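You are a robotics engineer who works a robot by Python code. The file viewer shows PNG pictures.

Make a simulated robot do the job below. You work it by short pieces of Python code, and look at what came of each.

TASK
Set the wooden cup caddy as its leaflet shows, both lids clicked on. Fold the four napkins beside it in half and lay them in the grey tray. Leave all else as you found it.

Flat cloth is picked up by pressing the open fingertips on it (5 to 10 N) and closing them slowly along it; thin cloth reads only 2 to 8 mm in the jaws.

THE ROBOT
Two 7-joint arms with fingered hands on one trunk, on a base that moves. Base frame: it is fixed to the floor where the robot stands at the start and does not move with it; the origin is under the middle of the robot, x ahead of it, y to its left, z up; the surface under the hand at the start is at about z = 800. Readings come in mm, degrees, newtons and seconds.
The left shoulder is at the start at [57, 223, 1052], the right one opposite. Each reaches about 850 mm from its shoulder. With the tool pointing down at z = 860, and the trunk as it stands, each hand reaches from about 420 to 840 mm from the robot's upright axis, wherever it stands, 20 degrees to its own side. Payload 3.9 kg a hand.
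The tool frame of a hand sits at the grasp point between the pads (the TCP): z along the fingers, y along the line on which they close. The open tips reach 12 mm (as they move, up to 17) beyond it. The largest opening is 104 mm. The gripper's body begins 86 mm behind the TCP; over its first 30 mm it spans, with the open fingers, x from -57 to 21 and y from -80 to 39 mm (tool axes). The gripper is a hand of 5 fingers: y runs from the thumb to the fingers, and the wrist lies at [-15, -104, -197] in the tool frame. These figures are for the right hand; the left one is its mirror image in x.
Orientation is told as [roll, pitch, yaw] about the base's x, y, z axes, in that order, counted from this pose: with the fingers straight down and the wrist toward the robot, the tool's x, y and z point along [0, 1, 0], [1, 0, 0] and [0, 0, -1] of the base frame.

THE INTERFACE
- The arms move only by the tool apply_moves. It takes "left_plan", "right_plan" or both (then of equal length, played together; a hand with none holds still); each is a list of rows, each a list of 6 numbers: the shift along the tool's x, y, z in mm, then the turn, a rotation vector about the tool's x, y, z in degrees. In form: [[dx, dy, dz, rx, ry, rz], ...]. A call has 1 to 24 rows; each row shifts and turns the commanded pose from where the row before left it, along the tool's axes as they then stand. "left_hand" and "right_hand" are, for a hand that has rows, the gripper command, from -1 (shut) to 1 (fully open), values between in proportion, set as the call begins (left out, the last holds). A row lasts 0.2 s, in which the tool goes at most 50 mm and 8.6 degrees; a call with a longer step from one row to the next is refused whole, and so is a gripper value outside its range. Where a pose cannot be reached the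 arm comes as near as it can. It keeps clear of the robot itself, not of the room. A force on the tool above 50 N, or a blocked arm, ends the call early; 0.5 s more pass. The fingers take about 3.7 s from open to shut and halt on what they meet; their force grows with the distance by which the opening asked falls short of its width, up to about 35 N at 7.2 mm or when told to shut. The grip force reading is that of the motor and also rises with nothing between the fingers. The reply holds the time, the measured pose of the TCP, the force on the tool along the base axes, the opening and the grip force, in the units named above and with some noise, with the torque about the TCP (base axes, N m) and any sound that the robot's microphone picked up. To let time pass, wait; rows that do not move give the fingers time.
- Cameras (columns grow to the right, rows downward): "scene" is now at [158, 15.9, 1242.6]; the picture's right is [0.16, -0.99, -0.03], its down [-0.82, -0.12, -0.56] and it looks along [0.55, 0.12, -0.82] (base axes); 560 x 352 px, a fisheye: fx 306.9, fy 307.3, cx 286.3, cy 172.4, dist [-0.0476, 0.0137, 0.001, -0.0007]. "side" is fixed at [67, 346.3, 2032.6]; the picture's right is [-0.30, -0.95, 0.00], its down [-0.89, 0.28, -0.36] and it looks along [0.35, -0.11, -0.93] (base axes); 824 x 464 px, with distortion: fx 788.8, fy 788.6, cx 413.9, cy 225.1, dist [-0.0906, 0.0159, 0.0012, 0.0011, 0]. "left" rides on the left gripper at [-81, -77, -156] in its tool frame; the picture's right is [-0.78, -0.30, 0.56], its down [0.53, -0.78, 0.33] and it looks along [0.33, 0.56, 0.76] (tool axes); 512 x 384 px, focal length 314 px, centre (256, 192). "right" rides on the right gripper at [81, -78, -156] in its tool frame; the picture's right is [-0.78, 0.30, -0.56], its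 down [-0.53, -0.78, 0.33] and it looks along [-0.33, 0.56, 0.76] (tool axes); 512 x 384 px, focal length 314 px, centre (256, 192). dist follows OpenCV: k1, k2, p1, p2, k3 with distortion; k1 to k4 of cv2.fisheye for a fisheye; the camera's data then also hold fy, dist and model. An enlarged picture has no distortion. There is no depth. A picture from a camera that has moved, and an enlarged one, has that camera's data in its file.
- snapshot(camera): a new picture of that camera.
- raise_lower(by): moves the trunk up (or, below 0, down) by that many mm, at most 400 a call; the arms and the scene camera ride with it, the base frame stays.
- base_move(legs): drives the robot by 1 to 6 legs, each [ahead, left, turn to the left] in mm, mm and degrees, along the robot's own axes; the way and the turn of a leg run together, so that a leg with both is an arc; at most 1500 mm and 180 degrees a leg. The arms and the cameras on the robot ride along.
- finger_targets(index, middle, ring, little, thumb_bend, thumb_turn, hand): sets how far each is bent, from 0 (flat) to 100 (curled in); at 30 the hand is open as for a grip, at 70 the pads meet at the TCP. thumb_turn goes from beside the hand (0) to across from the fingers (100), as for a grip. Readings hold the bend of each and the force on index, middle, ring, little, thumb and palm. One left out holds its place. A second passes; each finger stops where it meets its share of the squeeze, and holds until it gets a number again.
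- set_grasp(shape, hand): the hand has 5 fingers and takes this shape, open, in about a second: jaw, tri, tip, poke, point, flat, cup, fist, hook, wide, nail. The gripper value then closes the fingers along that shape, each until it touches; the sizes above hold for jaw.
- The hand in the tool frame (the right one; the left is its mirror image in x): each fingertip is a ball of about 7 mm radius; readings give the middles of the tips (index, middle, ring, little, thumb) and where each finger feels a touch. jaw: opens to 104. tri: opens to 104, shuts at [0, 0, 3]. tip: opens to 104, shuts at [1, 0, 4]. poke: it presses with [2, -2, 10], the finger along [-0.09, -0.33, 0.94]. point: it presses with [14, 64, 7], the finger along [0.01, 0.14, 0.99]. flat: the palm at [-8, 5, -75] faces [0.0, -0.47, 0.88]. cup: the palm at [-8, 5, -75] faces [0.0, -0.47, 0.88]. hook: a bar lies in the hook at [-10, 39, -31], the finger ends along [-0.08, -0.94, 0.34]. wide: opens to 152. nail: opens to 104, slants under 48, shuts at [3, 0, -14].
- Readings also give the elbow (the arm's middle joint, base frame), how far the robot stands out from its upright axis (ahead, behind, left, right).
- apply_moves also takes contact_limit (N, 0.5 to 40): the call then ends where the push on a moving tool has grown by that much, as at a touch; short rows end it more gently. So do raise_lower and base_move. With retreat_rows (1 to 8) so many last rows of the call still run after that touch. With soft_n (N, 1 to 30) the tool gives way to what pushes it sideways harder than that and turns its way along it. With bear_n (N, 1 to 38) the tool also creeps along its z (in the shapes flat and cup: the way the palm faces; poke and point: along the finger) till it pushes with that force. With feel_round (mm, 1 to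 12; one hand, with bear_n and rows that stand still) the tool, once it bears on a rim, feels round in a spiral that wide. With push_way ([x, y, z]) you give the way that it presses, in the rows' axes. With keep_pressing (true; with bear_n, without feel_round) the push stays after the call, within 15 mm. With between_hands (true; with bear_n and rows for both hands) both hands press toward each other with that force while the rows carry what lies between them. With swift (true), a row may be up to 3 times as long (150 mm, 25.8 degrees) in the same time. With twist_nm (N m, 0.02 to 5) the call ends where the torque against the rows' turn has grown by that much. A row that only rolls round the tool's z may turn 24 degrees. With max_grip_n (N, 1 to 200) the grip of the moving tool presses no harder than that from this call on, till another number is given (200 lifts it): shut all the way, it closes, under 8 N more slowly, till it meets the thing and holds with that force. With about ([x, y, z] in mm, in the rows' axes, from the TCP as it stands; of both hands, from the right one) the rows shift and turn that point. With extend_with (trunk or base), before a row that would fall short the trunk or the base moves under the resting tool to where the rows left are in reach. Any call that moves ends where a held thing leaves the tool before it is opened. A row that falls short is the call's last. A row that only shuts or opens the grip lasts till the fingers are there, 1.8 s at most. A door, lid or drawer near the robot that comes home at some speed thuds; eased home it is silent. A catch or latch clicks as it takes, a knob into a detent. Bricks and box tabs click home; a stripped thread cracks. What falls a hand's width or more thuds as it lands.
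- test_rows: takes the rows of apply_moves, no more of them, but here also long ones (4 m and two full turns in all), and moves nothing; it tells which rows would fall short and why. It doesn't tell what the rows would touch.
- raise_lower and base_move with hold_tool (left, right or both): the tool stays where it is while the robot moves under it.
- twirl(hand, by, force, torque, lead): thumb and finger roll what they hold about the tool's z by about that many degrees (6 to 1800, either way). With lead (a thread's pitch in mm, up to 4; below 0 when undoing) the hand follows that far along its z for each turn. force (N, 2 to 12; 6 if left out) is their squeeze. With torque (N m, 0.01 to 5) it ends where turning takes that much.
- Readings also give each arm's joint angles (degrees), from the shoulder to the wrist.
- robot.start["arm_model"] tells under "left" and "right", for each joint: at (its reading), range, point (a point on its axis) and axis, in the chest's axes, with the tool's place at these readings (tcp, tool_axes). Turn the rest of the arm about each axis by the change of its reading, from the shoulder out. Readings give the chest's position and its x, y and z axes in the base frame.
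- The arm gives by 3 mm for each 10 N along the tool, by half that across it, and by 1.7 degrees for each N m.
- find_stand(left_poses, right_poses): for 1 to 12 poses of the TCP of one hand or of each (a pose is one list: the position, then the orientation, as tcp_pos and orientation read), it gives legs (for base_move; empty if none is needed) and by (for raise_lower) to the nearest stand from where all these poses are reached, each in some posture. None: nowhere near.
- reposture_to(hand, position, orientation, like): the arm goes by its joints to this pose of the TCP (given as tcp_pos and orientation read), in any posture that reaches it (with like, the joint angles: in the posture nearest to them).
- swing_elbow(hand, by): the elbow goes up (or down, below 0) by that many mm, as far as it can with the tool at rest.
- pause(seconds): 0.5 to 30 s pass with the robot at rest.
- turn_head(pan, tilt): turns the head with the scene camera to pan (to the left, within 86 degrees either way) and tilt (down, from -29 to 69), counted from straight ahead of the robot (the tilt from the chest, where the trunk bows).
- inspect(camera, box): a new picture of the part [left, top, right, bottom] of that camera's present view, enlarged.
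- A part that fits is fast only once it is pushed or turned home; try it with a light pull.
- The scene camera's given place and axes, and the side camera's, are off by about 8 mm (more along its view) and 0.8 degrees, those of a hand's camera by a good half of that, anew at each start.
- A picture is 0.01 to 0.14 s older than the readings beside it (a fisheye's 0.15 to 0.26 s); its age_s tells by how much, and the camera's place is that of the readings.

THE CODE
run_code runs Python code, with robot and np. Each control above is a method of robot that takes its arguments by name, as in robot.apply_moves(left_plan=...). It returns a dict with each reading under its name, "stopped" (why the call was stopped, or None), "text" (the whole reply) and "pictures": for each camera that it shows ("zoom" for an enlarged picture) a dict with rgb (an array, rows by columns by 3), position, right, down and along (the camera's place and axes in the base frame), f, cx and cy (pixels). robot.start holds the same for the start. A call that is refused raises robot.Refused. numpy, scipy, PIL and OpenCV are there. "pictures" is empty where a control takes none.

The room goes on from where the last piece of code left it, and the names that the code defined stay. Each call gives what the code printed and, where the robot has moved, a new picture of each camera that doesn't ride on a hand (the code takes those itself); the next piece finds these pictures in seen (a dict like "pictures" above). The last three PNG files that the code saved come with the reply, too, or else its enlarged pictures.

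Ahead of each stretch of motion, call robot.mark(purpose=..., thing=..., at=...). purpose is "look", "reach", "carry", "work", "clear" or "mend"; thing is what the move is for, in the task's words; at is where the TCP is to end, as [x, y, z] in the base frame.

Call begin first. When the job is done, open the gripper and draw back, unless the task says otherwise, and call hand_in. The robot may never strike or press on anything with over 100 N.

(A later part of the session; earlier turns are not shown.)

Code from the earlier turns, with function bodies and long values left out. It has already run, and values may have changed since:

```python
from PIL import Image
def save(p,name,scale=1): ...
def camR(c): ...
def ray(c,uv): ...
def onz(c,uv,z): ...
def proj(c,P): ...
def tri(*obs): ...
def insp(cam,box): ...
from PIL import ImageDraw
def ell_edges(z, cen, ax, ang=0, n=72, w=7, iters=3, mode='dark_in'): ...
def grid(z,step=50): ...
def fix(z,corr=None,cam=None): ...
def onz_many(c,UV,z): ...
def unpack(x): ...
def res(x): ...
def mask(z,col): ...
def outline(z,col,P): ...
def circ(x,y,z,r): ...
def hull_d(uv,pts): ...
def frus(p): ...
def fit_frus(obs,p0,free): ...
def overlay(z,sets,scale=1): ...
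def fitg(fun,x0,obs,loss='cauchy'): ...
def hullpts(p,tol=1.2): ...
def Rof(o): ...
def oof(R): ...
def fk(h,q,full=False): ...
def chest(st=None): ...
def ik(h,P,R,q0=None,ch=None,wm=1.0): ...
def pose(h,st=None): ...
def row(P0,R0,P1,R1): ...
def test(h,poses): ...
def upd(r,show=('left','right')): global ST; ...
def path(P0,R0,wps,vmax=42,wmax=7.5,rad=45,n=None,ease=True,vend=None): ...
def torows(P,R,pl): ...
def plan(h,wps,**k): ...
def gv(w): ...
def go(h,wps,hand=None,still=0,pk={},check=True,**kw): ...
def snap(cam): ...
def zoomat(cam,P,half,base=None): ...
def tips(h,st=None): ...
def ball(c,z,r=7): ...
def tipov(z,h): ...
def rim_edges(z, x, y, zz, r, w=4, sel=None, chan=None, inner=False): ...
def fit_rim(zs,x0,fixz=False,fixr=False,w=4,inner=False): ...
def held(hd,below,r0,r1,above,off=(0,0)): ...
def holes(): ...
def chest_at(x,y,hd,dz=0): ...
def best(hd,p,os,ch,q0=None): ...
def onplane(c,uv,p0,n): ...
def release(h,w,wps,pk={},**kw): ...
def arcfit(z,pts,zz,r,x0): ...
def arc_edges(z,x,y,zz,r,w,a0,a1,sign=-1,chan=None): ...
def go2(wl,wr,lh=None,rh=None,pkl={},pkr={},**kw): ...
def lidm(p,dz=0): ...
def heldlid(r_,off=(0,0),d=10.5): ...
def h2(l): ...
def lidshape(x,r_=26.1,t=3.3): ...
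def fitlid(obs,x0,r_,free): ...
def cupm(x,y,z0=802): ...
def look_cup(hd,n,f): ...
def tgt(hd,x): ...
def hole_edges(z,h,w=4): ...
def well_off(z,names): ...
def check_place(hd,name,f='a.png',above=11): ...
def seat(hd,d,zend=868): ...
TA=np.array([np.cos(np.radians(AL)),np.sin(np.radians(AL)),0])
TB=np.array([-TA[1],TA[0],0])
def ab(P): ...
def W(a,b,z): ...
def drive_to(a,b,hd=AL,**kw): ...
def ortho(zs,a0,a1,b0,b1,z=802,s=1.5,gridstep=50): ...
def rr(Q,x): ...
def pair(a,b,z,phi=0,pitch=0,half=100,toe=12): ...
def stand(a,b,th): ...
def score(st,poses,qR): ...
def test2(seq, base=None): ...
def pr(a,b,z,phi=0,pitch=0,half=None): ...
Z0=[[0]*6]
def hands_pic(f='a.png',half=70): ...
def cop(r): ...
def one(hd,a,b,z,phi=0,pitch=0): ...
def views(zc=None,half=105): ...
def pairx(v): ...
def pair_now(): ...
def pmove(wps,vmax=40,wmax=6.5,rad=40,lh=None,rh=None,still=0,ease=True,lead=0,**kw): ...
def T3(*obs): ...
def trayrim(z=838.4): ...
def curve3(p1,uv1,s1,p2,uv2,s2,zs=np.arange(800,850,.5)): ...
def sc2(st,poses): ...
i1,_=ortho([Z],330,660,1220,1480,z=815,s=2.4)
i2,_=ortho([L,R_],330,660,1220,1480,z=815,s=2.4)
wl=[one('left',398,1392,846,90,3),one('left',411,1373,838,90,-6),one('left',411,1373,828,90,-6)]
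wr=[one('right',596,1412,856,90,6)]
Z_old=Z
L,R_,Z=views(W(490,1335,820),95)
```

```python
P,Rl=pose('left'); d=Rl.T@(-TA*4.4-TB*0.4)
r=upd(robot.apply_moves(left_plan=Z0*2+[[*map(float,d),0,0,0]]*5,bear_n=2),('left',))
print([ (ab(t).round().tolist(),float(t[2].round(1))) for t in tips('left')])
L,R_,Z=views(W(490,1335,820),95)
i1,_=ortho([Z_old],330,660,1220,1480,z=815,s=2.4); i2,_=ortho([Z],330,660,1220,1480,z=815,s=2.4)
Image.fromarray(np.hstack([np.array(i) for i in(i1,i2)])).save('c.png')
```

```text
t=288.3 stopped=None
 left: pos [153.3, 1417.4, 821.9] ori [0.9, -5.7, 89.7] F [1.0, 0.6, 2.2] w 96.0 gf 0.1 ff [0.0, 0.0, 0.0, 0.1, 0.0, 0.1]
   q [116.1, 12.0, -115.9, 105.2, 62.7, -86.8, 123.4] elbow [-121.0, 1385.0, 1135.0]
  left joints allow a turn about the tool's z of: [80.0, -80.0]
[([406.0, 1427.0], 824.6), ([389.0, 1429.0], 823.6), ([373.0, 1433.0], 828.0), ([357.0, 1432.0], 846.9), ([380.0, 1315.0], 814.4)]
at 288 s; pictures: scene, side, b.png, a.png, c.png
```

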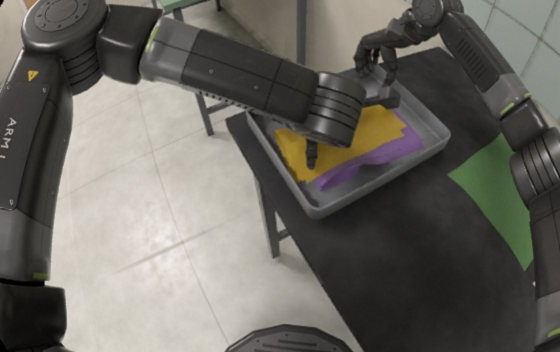

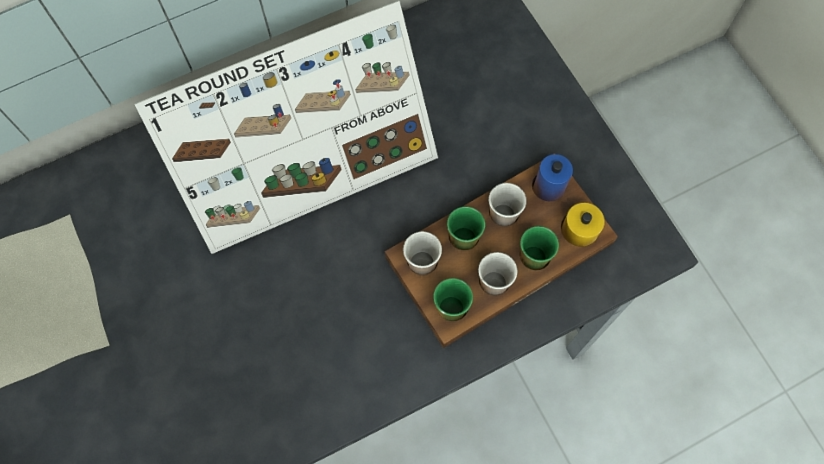

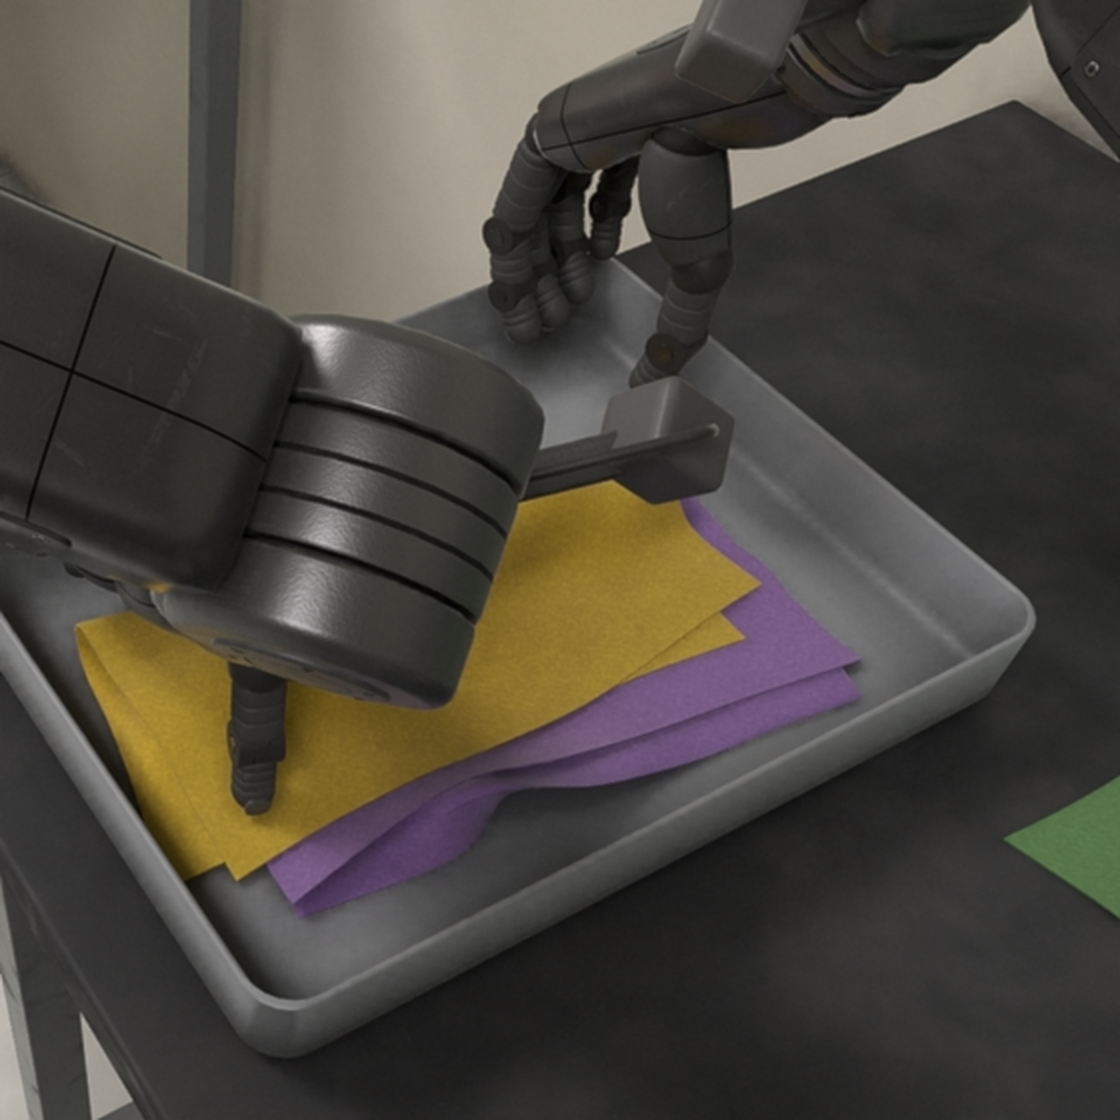

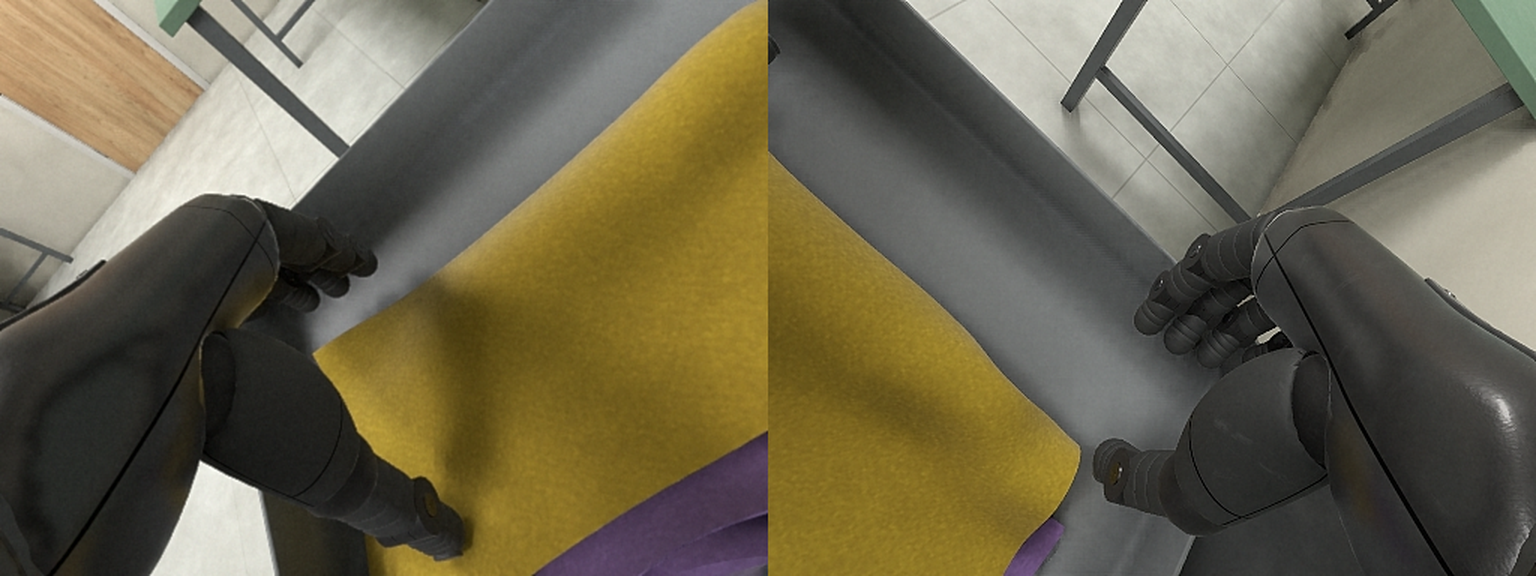

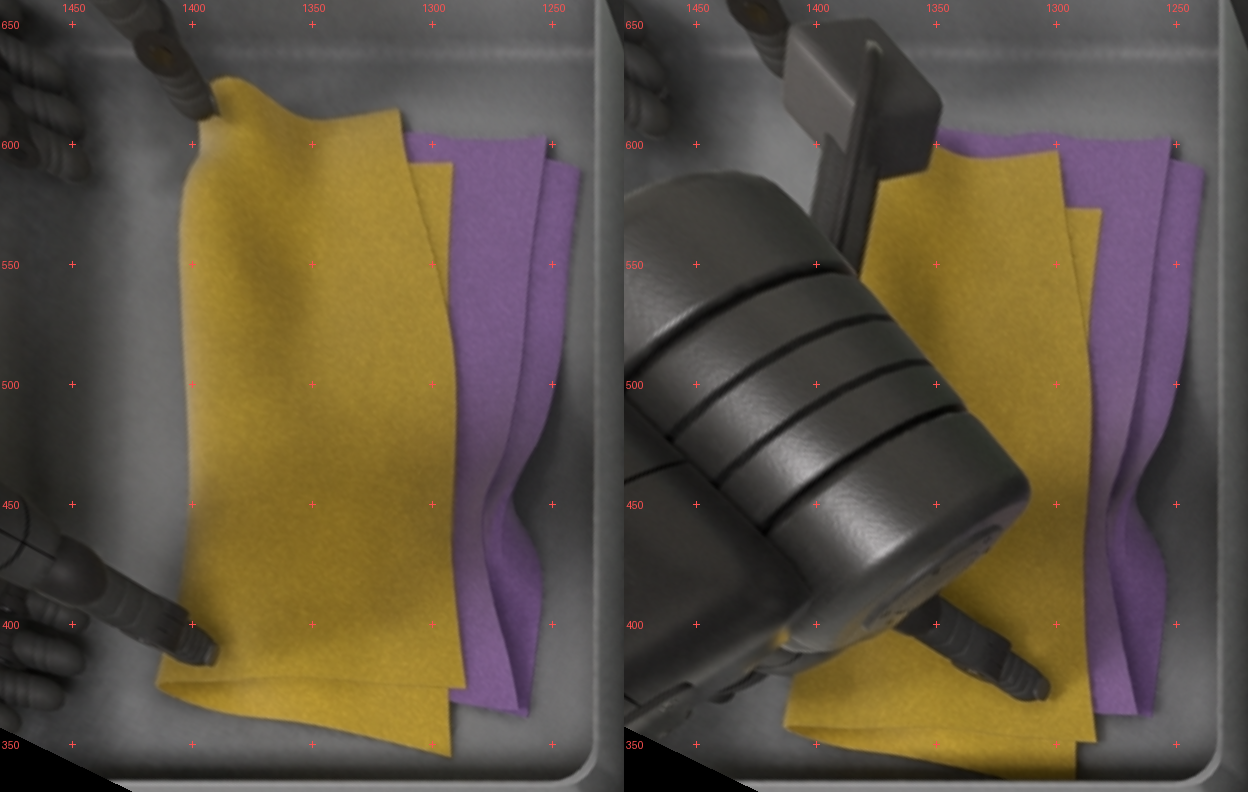

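```python
def thumb_pose(hd,a,b,z,phi,pitch,w=100):
    _,Rm=one(hd,a,b,z,phi,pitch); off=np.array([0,-(w/2+8),1.5]); return (W(a,b,z)-Rm@off,Rm)
def camgap(pl,pr_):
    cl=pl[0]+pl[1]@[-81,-77,-156]; cr=pr_[0]+pr_[1]@[81,-78,-156]; return np.r_[ab(cl),cl[2]].round(),np.r_[ab(cr),cr[2]].round(),np.linalg.norm(cl-cr).round()
tp=thumb_pose('right',566,1289,816,103,-14,96)
print(ab(tp[0]),tp[0][2],camgap(pose('left'),tp))
print(test('right',[thumb_pose('right',585,1345,862,97,-5,96),thumb_pose('right',566,1289,845,103,-14,96),tp,thumb_pose('right',590,1292,816,103,-14,96)]))
zs=zoomat('scene',W(570,1290,812),28); save(zs,'b.png',2)
c=fix(Z)
for nm,uv in [('bottom far',(746,638)),('top far',(762,583)),('cross',(722,612))]:
    print(nm,[ (np.r_[ab(np.ravel(onz(c,np.array(uv)/2,z))),z]).round().tolist() for z in (807,810,815,820)])
```

```text
[ 544.6 1338.6] 830.797250860372 (array([ 456., 1266.,  968.]), array([ 508., 1201.,  960.]), np.float64(84.0))
every row is in reach
right fingertips at the last pose, as now bent (base frame): [[313.0, 1439.0, 834.0], [328.0, 1449.0, 834.0], [341.0, 1457.0, 839.0], [354.0, 1465.0, 852.0], [350.0, 1394.0, 821.0]]
bottom far [[580.0, 1285.0, 807.0], [578.0, 1283.0, 810.0], [573.0, 1281.0, 815.0], [569.0, 1278.0, 820.0]]
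top far [[605.0, 1303.0, 807.0], [602.0, 1302.0, 810.0], [598.0, 1299.0, 815.0], [593.0, 1296.0, 820.0]]
cross [[581.0, 1300.0, 807.0], [579.0, 1298.0, 810.0], [574.0, 1295.0, 815.0], [570.0, 1292.0, 820.0]]
at 288 s; pictures: scene, side, b.png
```

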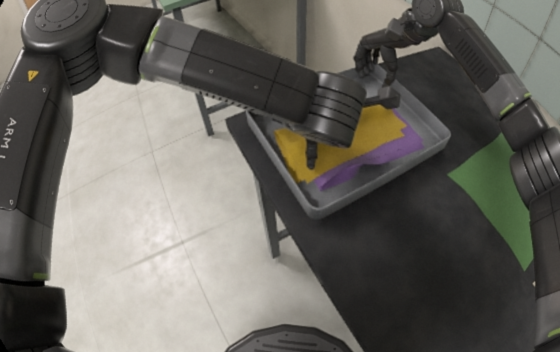

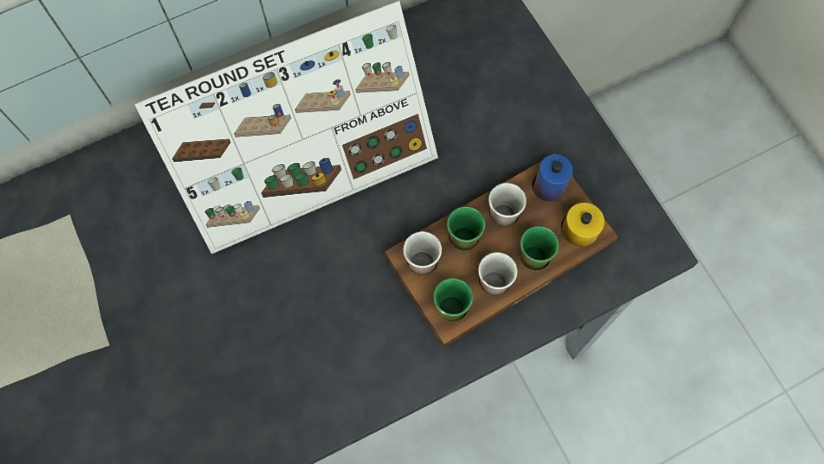

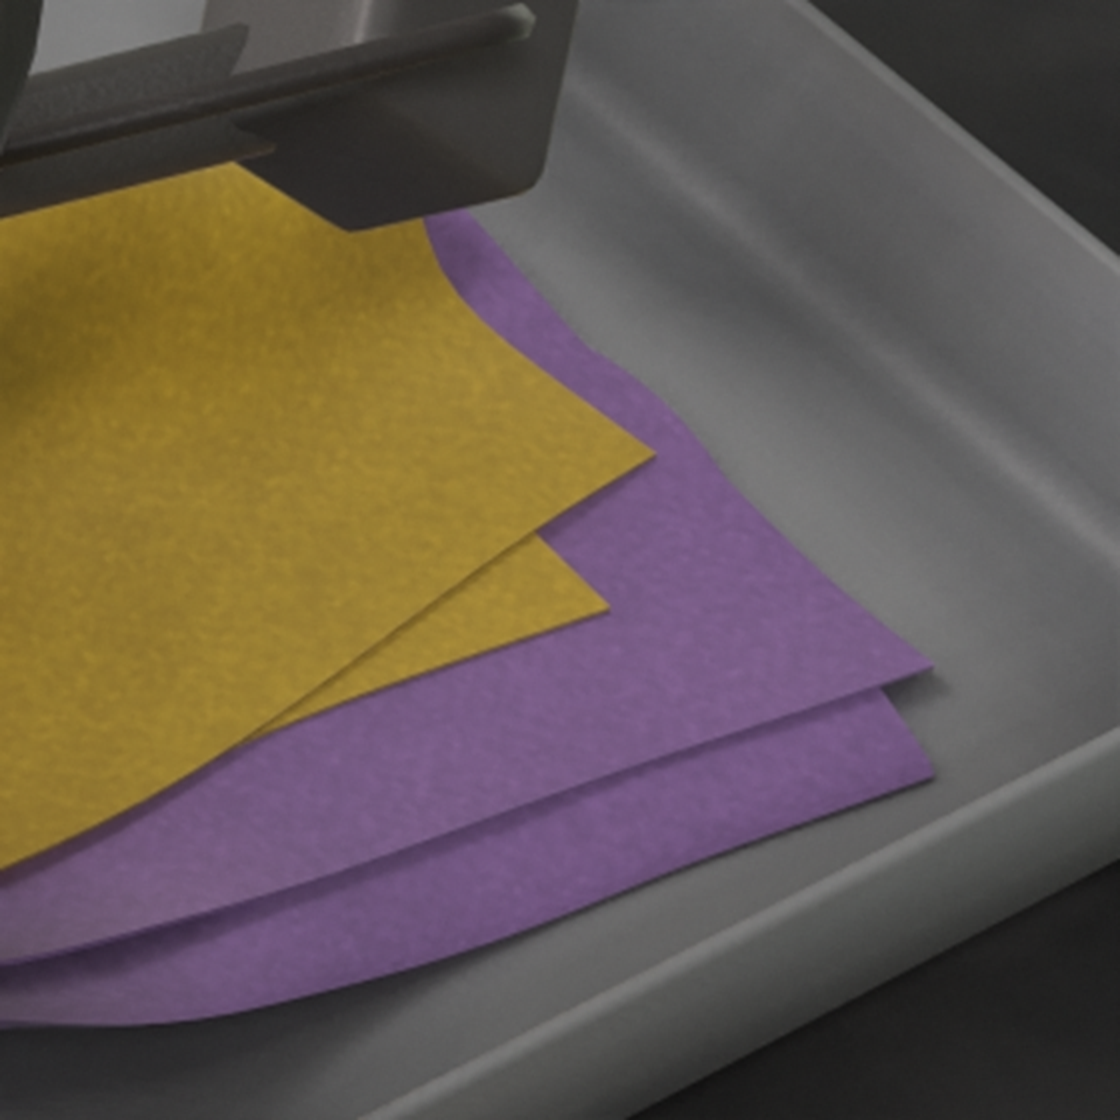

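```python
w=[thumb_pose('right',585,1335,860,97,-6,96),thumb_pose('right',571,1289,842,103,-14,96),thumb_pose('right',571,1289,826,103,-14,96)]
robot.mark(purpose='mend',thing='yellow napkin',at=[float(x) for x in w[-1][0]])
go('right',w,hand=gv(100),pk=dict(vmax=16,rad=12),still=1)
print([ (ab(t).round().tolist(),float(t[2].round(1))) for t in tips('right')])
zs=zoomat('scene',W(570,1290,815),28); save(zs,'b.png',2)
zr=zoomat('right',W(570,1290,815),60); save(zr,'a.png',2)
```

```text
t=291.5 stopped=None
 right: pos [316.4, 1412.1, 841.1] ori [-2.6, -13.4, 122.9] F [-1.0, 0.7, -0.3] w 97.4 gf 0.2 ff [0.0, 0.0, 0.1, 0.0, 0.0, 0.1]
   q [69.6, 38.8, -52.9, 92.1, 80.3, -58.0, -20.2] elbow [459.0, 1004.0, 931.0]
  right joints allow a turn about the tool's z of: [180.0, -140.0]
[([523.0, 1388.0], 851.6), ([537.0, 1394.0], 851.5), ([553.0, 1401.0], 856.4), ([569.0, 1401.0], 873.7), ([572.0, 1287.0], 825.9)]
at 293 s; pictures: scene, side, b.png, a.png
```

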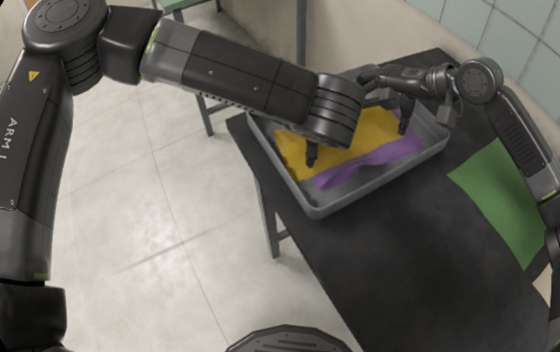

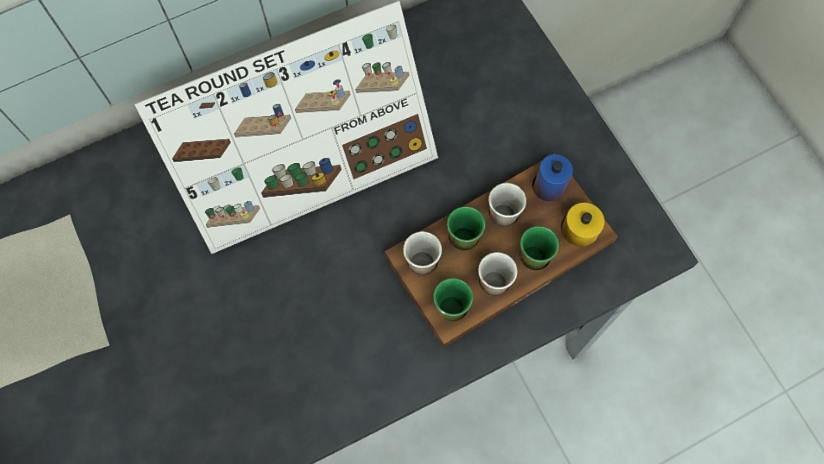

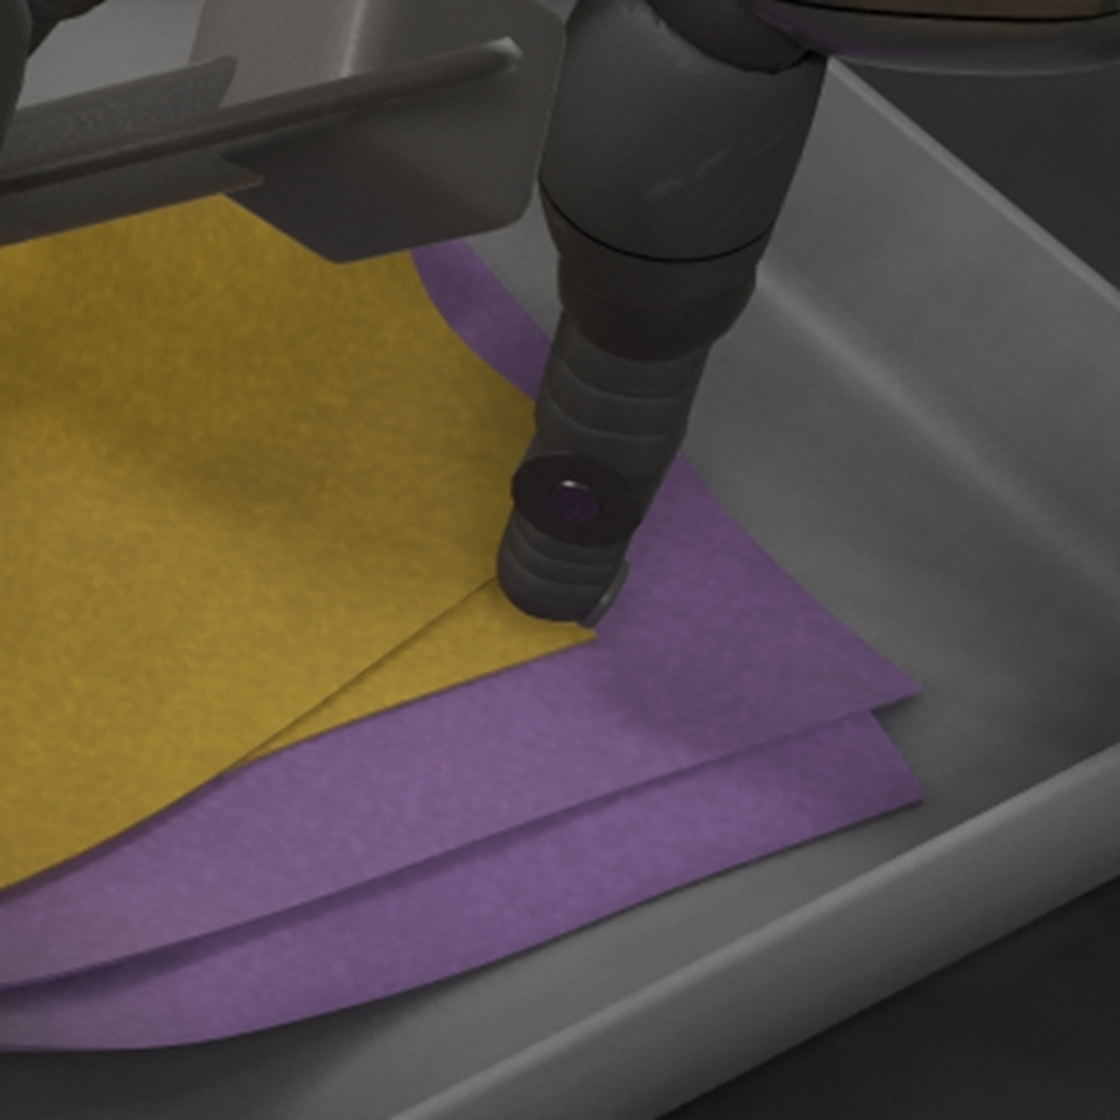

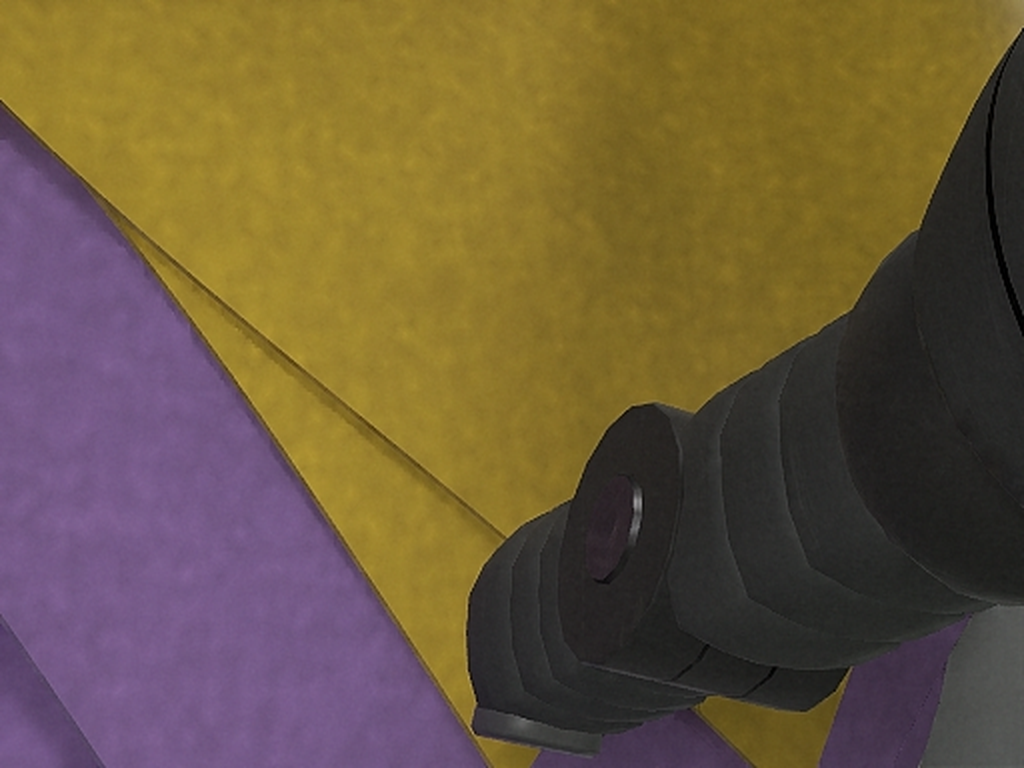

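```python
def markpts(z,pts,f,s=2):
    im=Image.fromarray(z['rgb']); im=im.resize((im.width*s,im.height*s),Image.LANCZOS); d=ImageDraw.Draw(im)
    for P in pts:
        u,v=proj(fix(z),P)[0]*s; d.ellipse([u-4,v-4,u+4,v+4],outline=(255,0,0),width=2)
    im.save(f)
t=tips('right')[4]
pts=[t,[t[0],t[1],809],W(567,1288,809)]
markpts(zs,pts,'b.png'); markpts(zr,pts,'a.png')
print(T3((zs,(245,758),2),(zr,(95,188),2)))
for nm,uv in [('corner',(597,637))]:
    print(nm,[ (np.r_[ab(np.ravel(onz(fix(zs),np.array(uv)/2,z))),z]).round().tolist() for z in (807,810,815)])
for nm,uv in [('low hem',(485,765)),('low hem',(340,535)),('top hem',(505,538))]:
    print(nm,[ (np.r_[ab(np.ravel(onz(fix(zr),np.array(uv)/2,z))),z]).round().tolist() for z in (807,810,815)])
```

```text
(array([ 524., 1290.,  806.]), array([1.1, 1.1]))
corner [[579.0, 1284.0, 807.0], [576.0, 1282.0, 810.0], [572.0, 1280.0, 815.0]]
low hem [[580.0, 1282.0, 807.0], [579.0, 1280.0, 810.0], [577.0, 1278.0, 815.0]]
low hem [[558.0, 1285.0, 807.0], [558.0, 1284.0, 810.0], [556.0, 1281.0, 815.0]]
top hem [[570.0, 1296.0, 807.0], [569.0, 1294.0, 810.0], [567.0, 1291.0, 815.0]]
at 293 s; pictures: b.png, a.png
```

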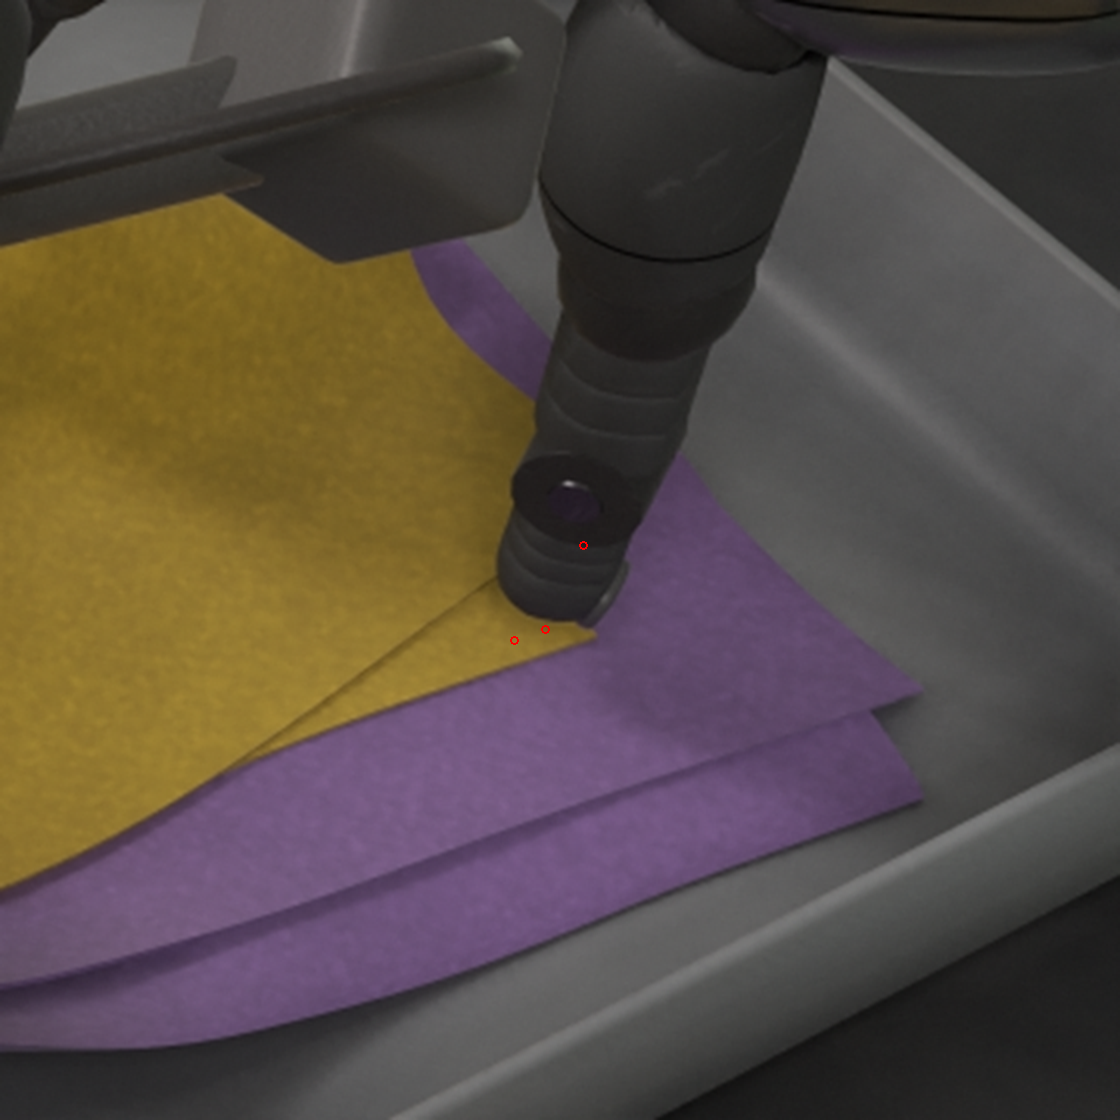

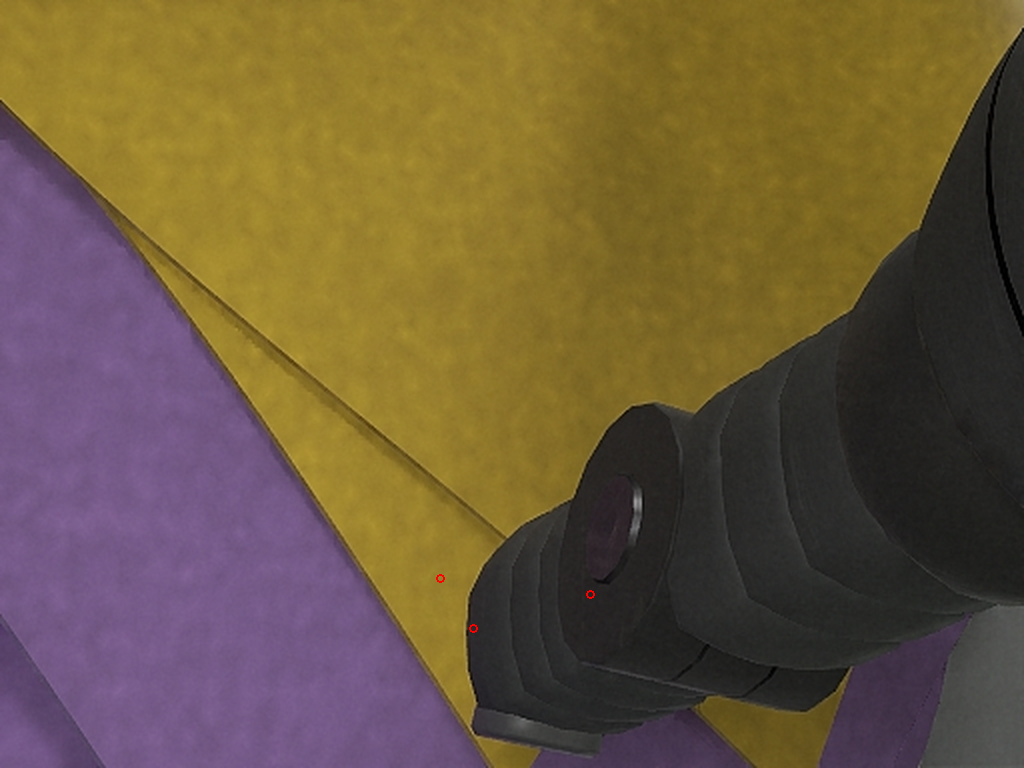

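```python
P,Rr=pose('right')
go('right',[(P+TB*1.5+[0,0,-10],None)],pk=dict(vmax=5))
r=upd(robot.apply_moves(right_plan=Z0*4,bear_n=4),('right',))
print([ (ab(t).round().tolist(),float(t[2].round(1))) for t in tips('right')])
P,Rr=pose('right'); d=Rr.T@(TA*3.5+TB*0.5)
r=upd(robot.apply_moves(right_plan=[[*map(float,d),0,0,0]]*6,bear_n=4))
print([ (ab(t).round().tolist(),float(t[2].round(1))) for t in tips('right')])
Z_old=Z
L,R_,Z=views(W(490,1335,820),95)
i1,_=ortho([Z_old],330,660,1220,1480,z=810,s=2.4); i2,_=ortho([Z],330,660,1220,1480,z=810,s=2.4)
Image.fromarray(np.hstack([np.array(i) for i in(i1,i2)])).save('c.png')
```

```text
t=296.2 stopped=None
 right: pos [315.5, 1414.0, 831.0] ori [-2.6, -13.4, 122.9] F [-0.7, 0.9, -0.4] w 97.4 gf 0.2 ff [0.0, 0.0, 0.0, 0.0, 0.1, 0.0]
   q [68.7, 38.4, -53.1, 91.5, 79.8, -57.1, -20.9] elbow [457.0, 1004.0, 927.0]
  right joints allow a turn about the tool's z of: [180.0, -140.0]
t=297.2 stopped=None
 right: pos [315.2, 1414.5, 828.2] ori [-2.6, -13.3, 122.9] F [-1.1, 0.4, 5.2] w 97.4 gf 0.1 ff [0.0, 0.1, 0.0, 0.0, 0.1, 0.1]
   q [68.5, 38.2, -53.3, 91.2, 79.6, -56.9, -21.1] elbow [456.0, 1004.0, 926.0]
  left_mean force: [0.28, 0.36, 0.64]
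  right_mean force: [-0.81, 0.61, 1.53]
  right joints allow a turn about the tool's z of: [180.0, -140.0]
[([522.0, 1390.0], 838.6), ([537.0, 1397.0], 838.5), ([552.0, 1404.0], 843.4), ([568.0, 1404.0], 860.7), ([571.0, 1290.0], 813.1)]
t=299.1 stopped=None
 left: pos [152.9, 1417.3, 821.9] ori [0.9, -5.8, 89.7] F [0.3, 0.6, 0.1] w 90.7 gf 0.0 ff [0.0, 0.1, 0.1, 0.1, 0.0, 0.1]
   q [115.8, 11.9, -116.1, 105.1, 62.5, -86.6, 123.4] elbow [-120.0, 1385.0, 1136.0]
 right: pos [334.5, 1420.8, 828.1] ori [-2.4, -13.1, 122.7] F [-3.0, 0.3, 3.8] w 97.7 gf 0.1 ff [0.0, 0.1, 0.0, 0.0, 0.0, 0.1]
   q [69.2, 37.8, -52.4, 87.0, 82.1, -57.8, -25.2] elbow [456.0, 1007.0, 928.0]
  right joints allow a turn about the tool's z of: [190.0, -130.0]
[([542.0, 1393.0], 838.3), ([557.0, 1400.0], 838.1), ([573.0, 1407.0], 843.0), ([588.0, 1407.0], 860.3), ([592.0, 1293.0], 812.8)]
at 300 s; pictures: scene, side, b.png, a.png, c.png
```

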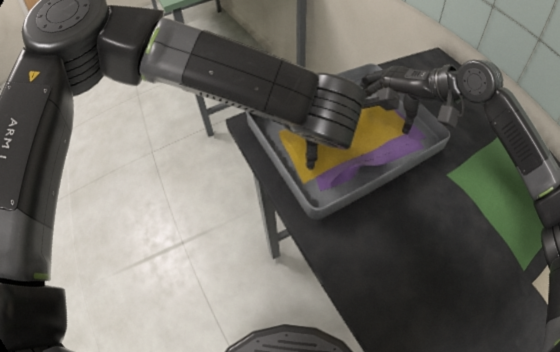

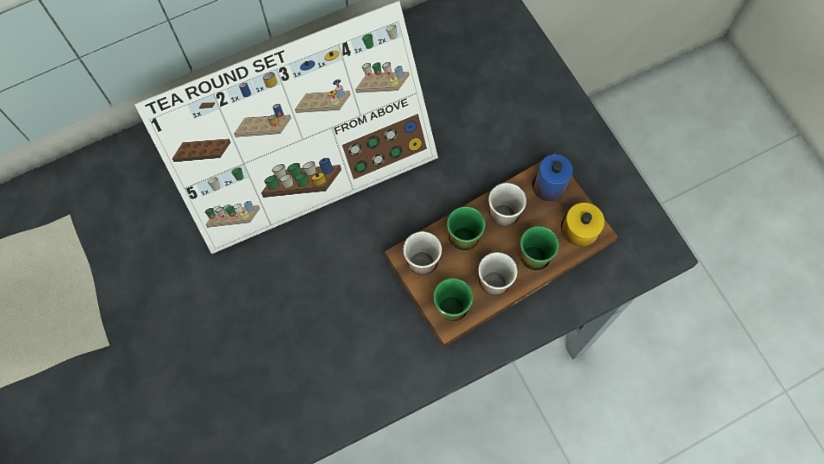

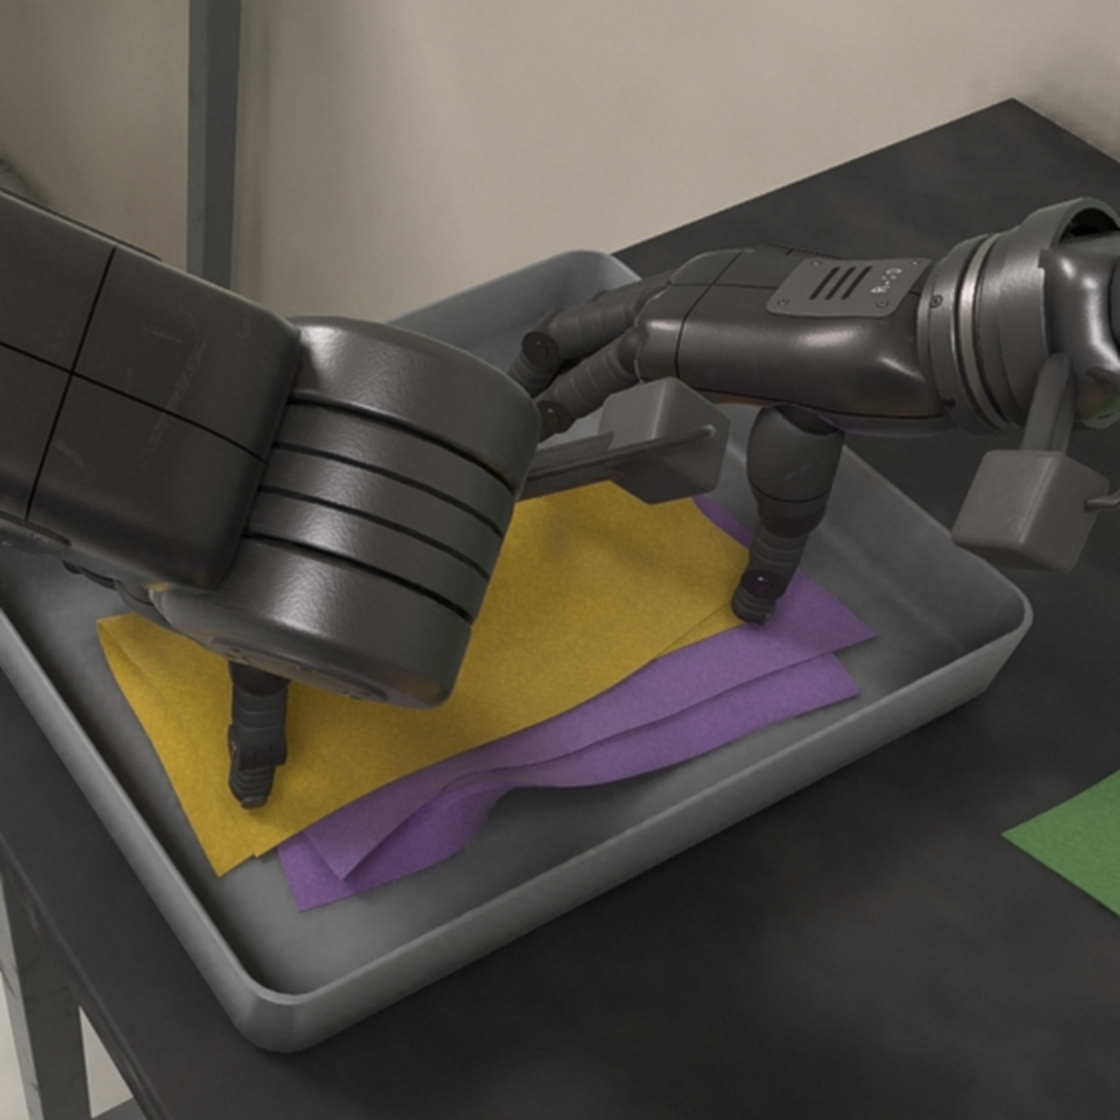

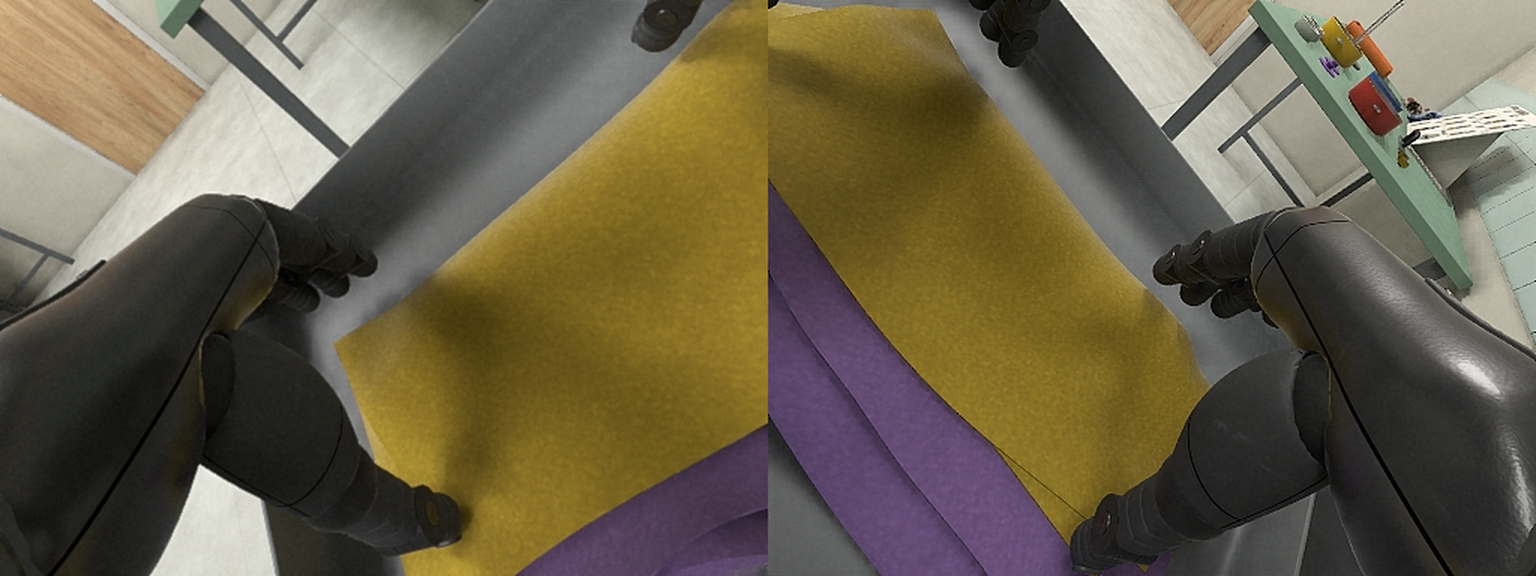

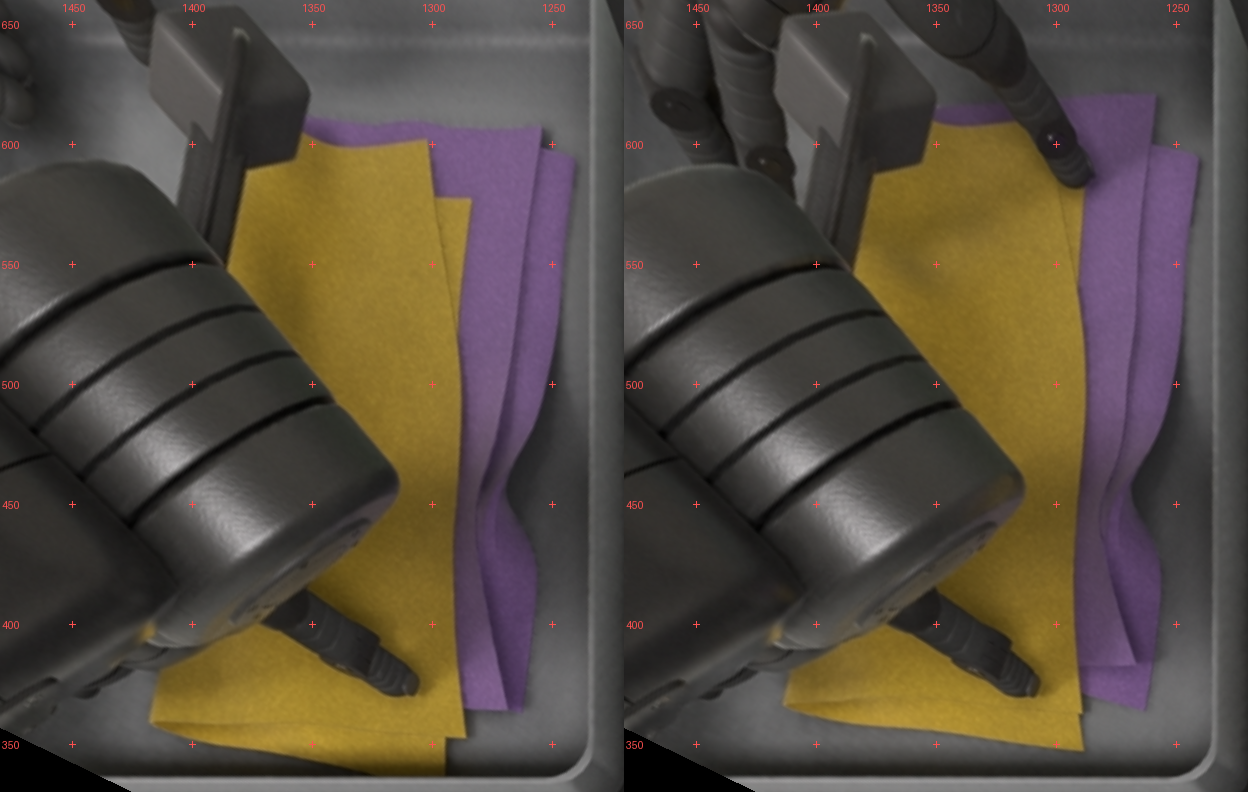

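```python
tl=tips('left')[4]; tr=tips('right')[4]
def mv_thumb(h,pts):
    P,R=pose(h); t=tips(h)[4]; return [(W(*p)+P-t,R) for p in pts]
al,ar=ab(tl),ab(tr)
wl=mv_thumb('left',[(al[0],al[1],832),(397,1279,834),(397,1279,817)])
wr=mv_thumb('right',[(ar[0],ar[1],826),(592,1274,826),(592,1274,815.5)])
print(camgap(wl[-1],wr[-1]))
robot.mark(purpose='mend',thing='purple napkin',at=[float(x) for x in wl[-1][0]])
go2(wl,wr,pkl=dict(vmax=11,rad=8),pkr=dict(vmax=11,rad=8))
for h in('left','right'): print([ (ab(t).round().tolist(),float(t[2].round(1))) for t in tips(h)])
Z_old=Z
L,R_,Z=views(W(490,1335,820),95)
i2,_=ortho([Z],330,660,1220,1480,z=810,s=2.4); i2.save('c.png')
```

```text
(array([ 473., 1228.,  971.]), array([ 531., 1190.,  962.]), np.float64(71.0))
t=302.2 stopped=None
 left: pos [176.1, 1382.7, 824.4] ori [0.9, -5.9, 89.6] F [0.5, 0.5, 0.1] w 96.0 gf 0.1 ff [0.0, 0.0, 0.1, 0.1, 0.1, 0.0]
   q [115.5, 6.3, -114.0, 104.2, 64.9, -89.9, 126.8] elbow [-90.0, 1374.0, 1135.0]
 right: pos [338.2, 1402.7, 828.4] ori [-2.6, -13.4, 122.9] F [-1.1, 0.9, 0.5] w 98.2 gf 0.1 ff [0.1, 0.0, 0.1, 0.0, 0.1, 0.0]
   q [67.4, 40.9, -51.3, 91.1, 82.6, -57.6, -24.6] elbow [463.0, 989.0, 926.0]
  left joints allow a turn about the tool's z of: [80.0, -70.0]
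  right joints allow a turn about the tool's z of: [190.0, -140.0]
[([423.0, 1389.0], 827.3), ([406.0, 1391.0], 826.3), ([389.0, 1394.0], 830.7), ([374.0, 1394.0], 849.6), ([396.0, 1277.0], 816.3)]
[([542.0, 1375.0], 838.9), ([557.0, 1381.0], 838.8), ([573.0, 1388.0], 843.7), ([589.0, 1388.0], 861.0), ([591.0, 1274.0], 812.9)]
at 302 s; pictures: scene, side, b.png, a.png, c.png
```

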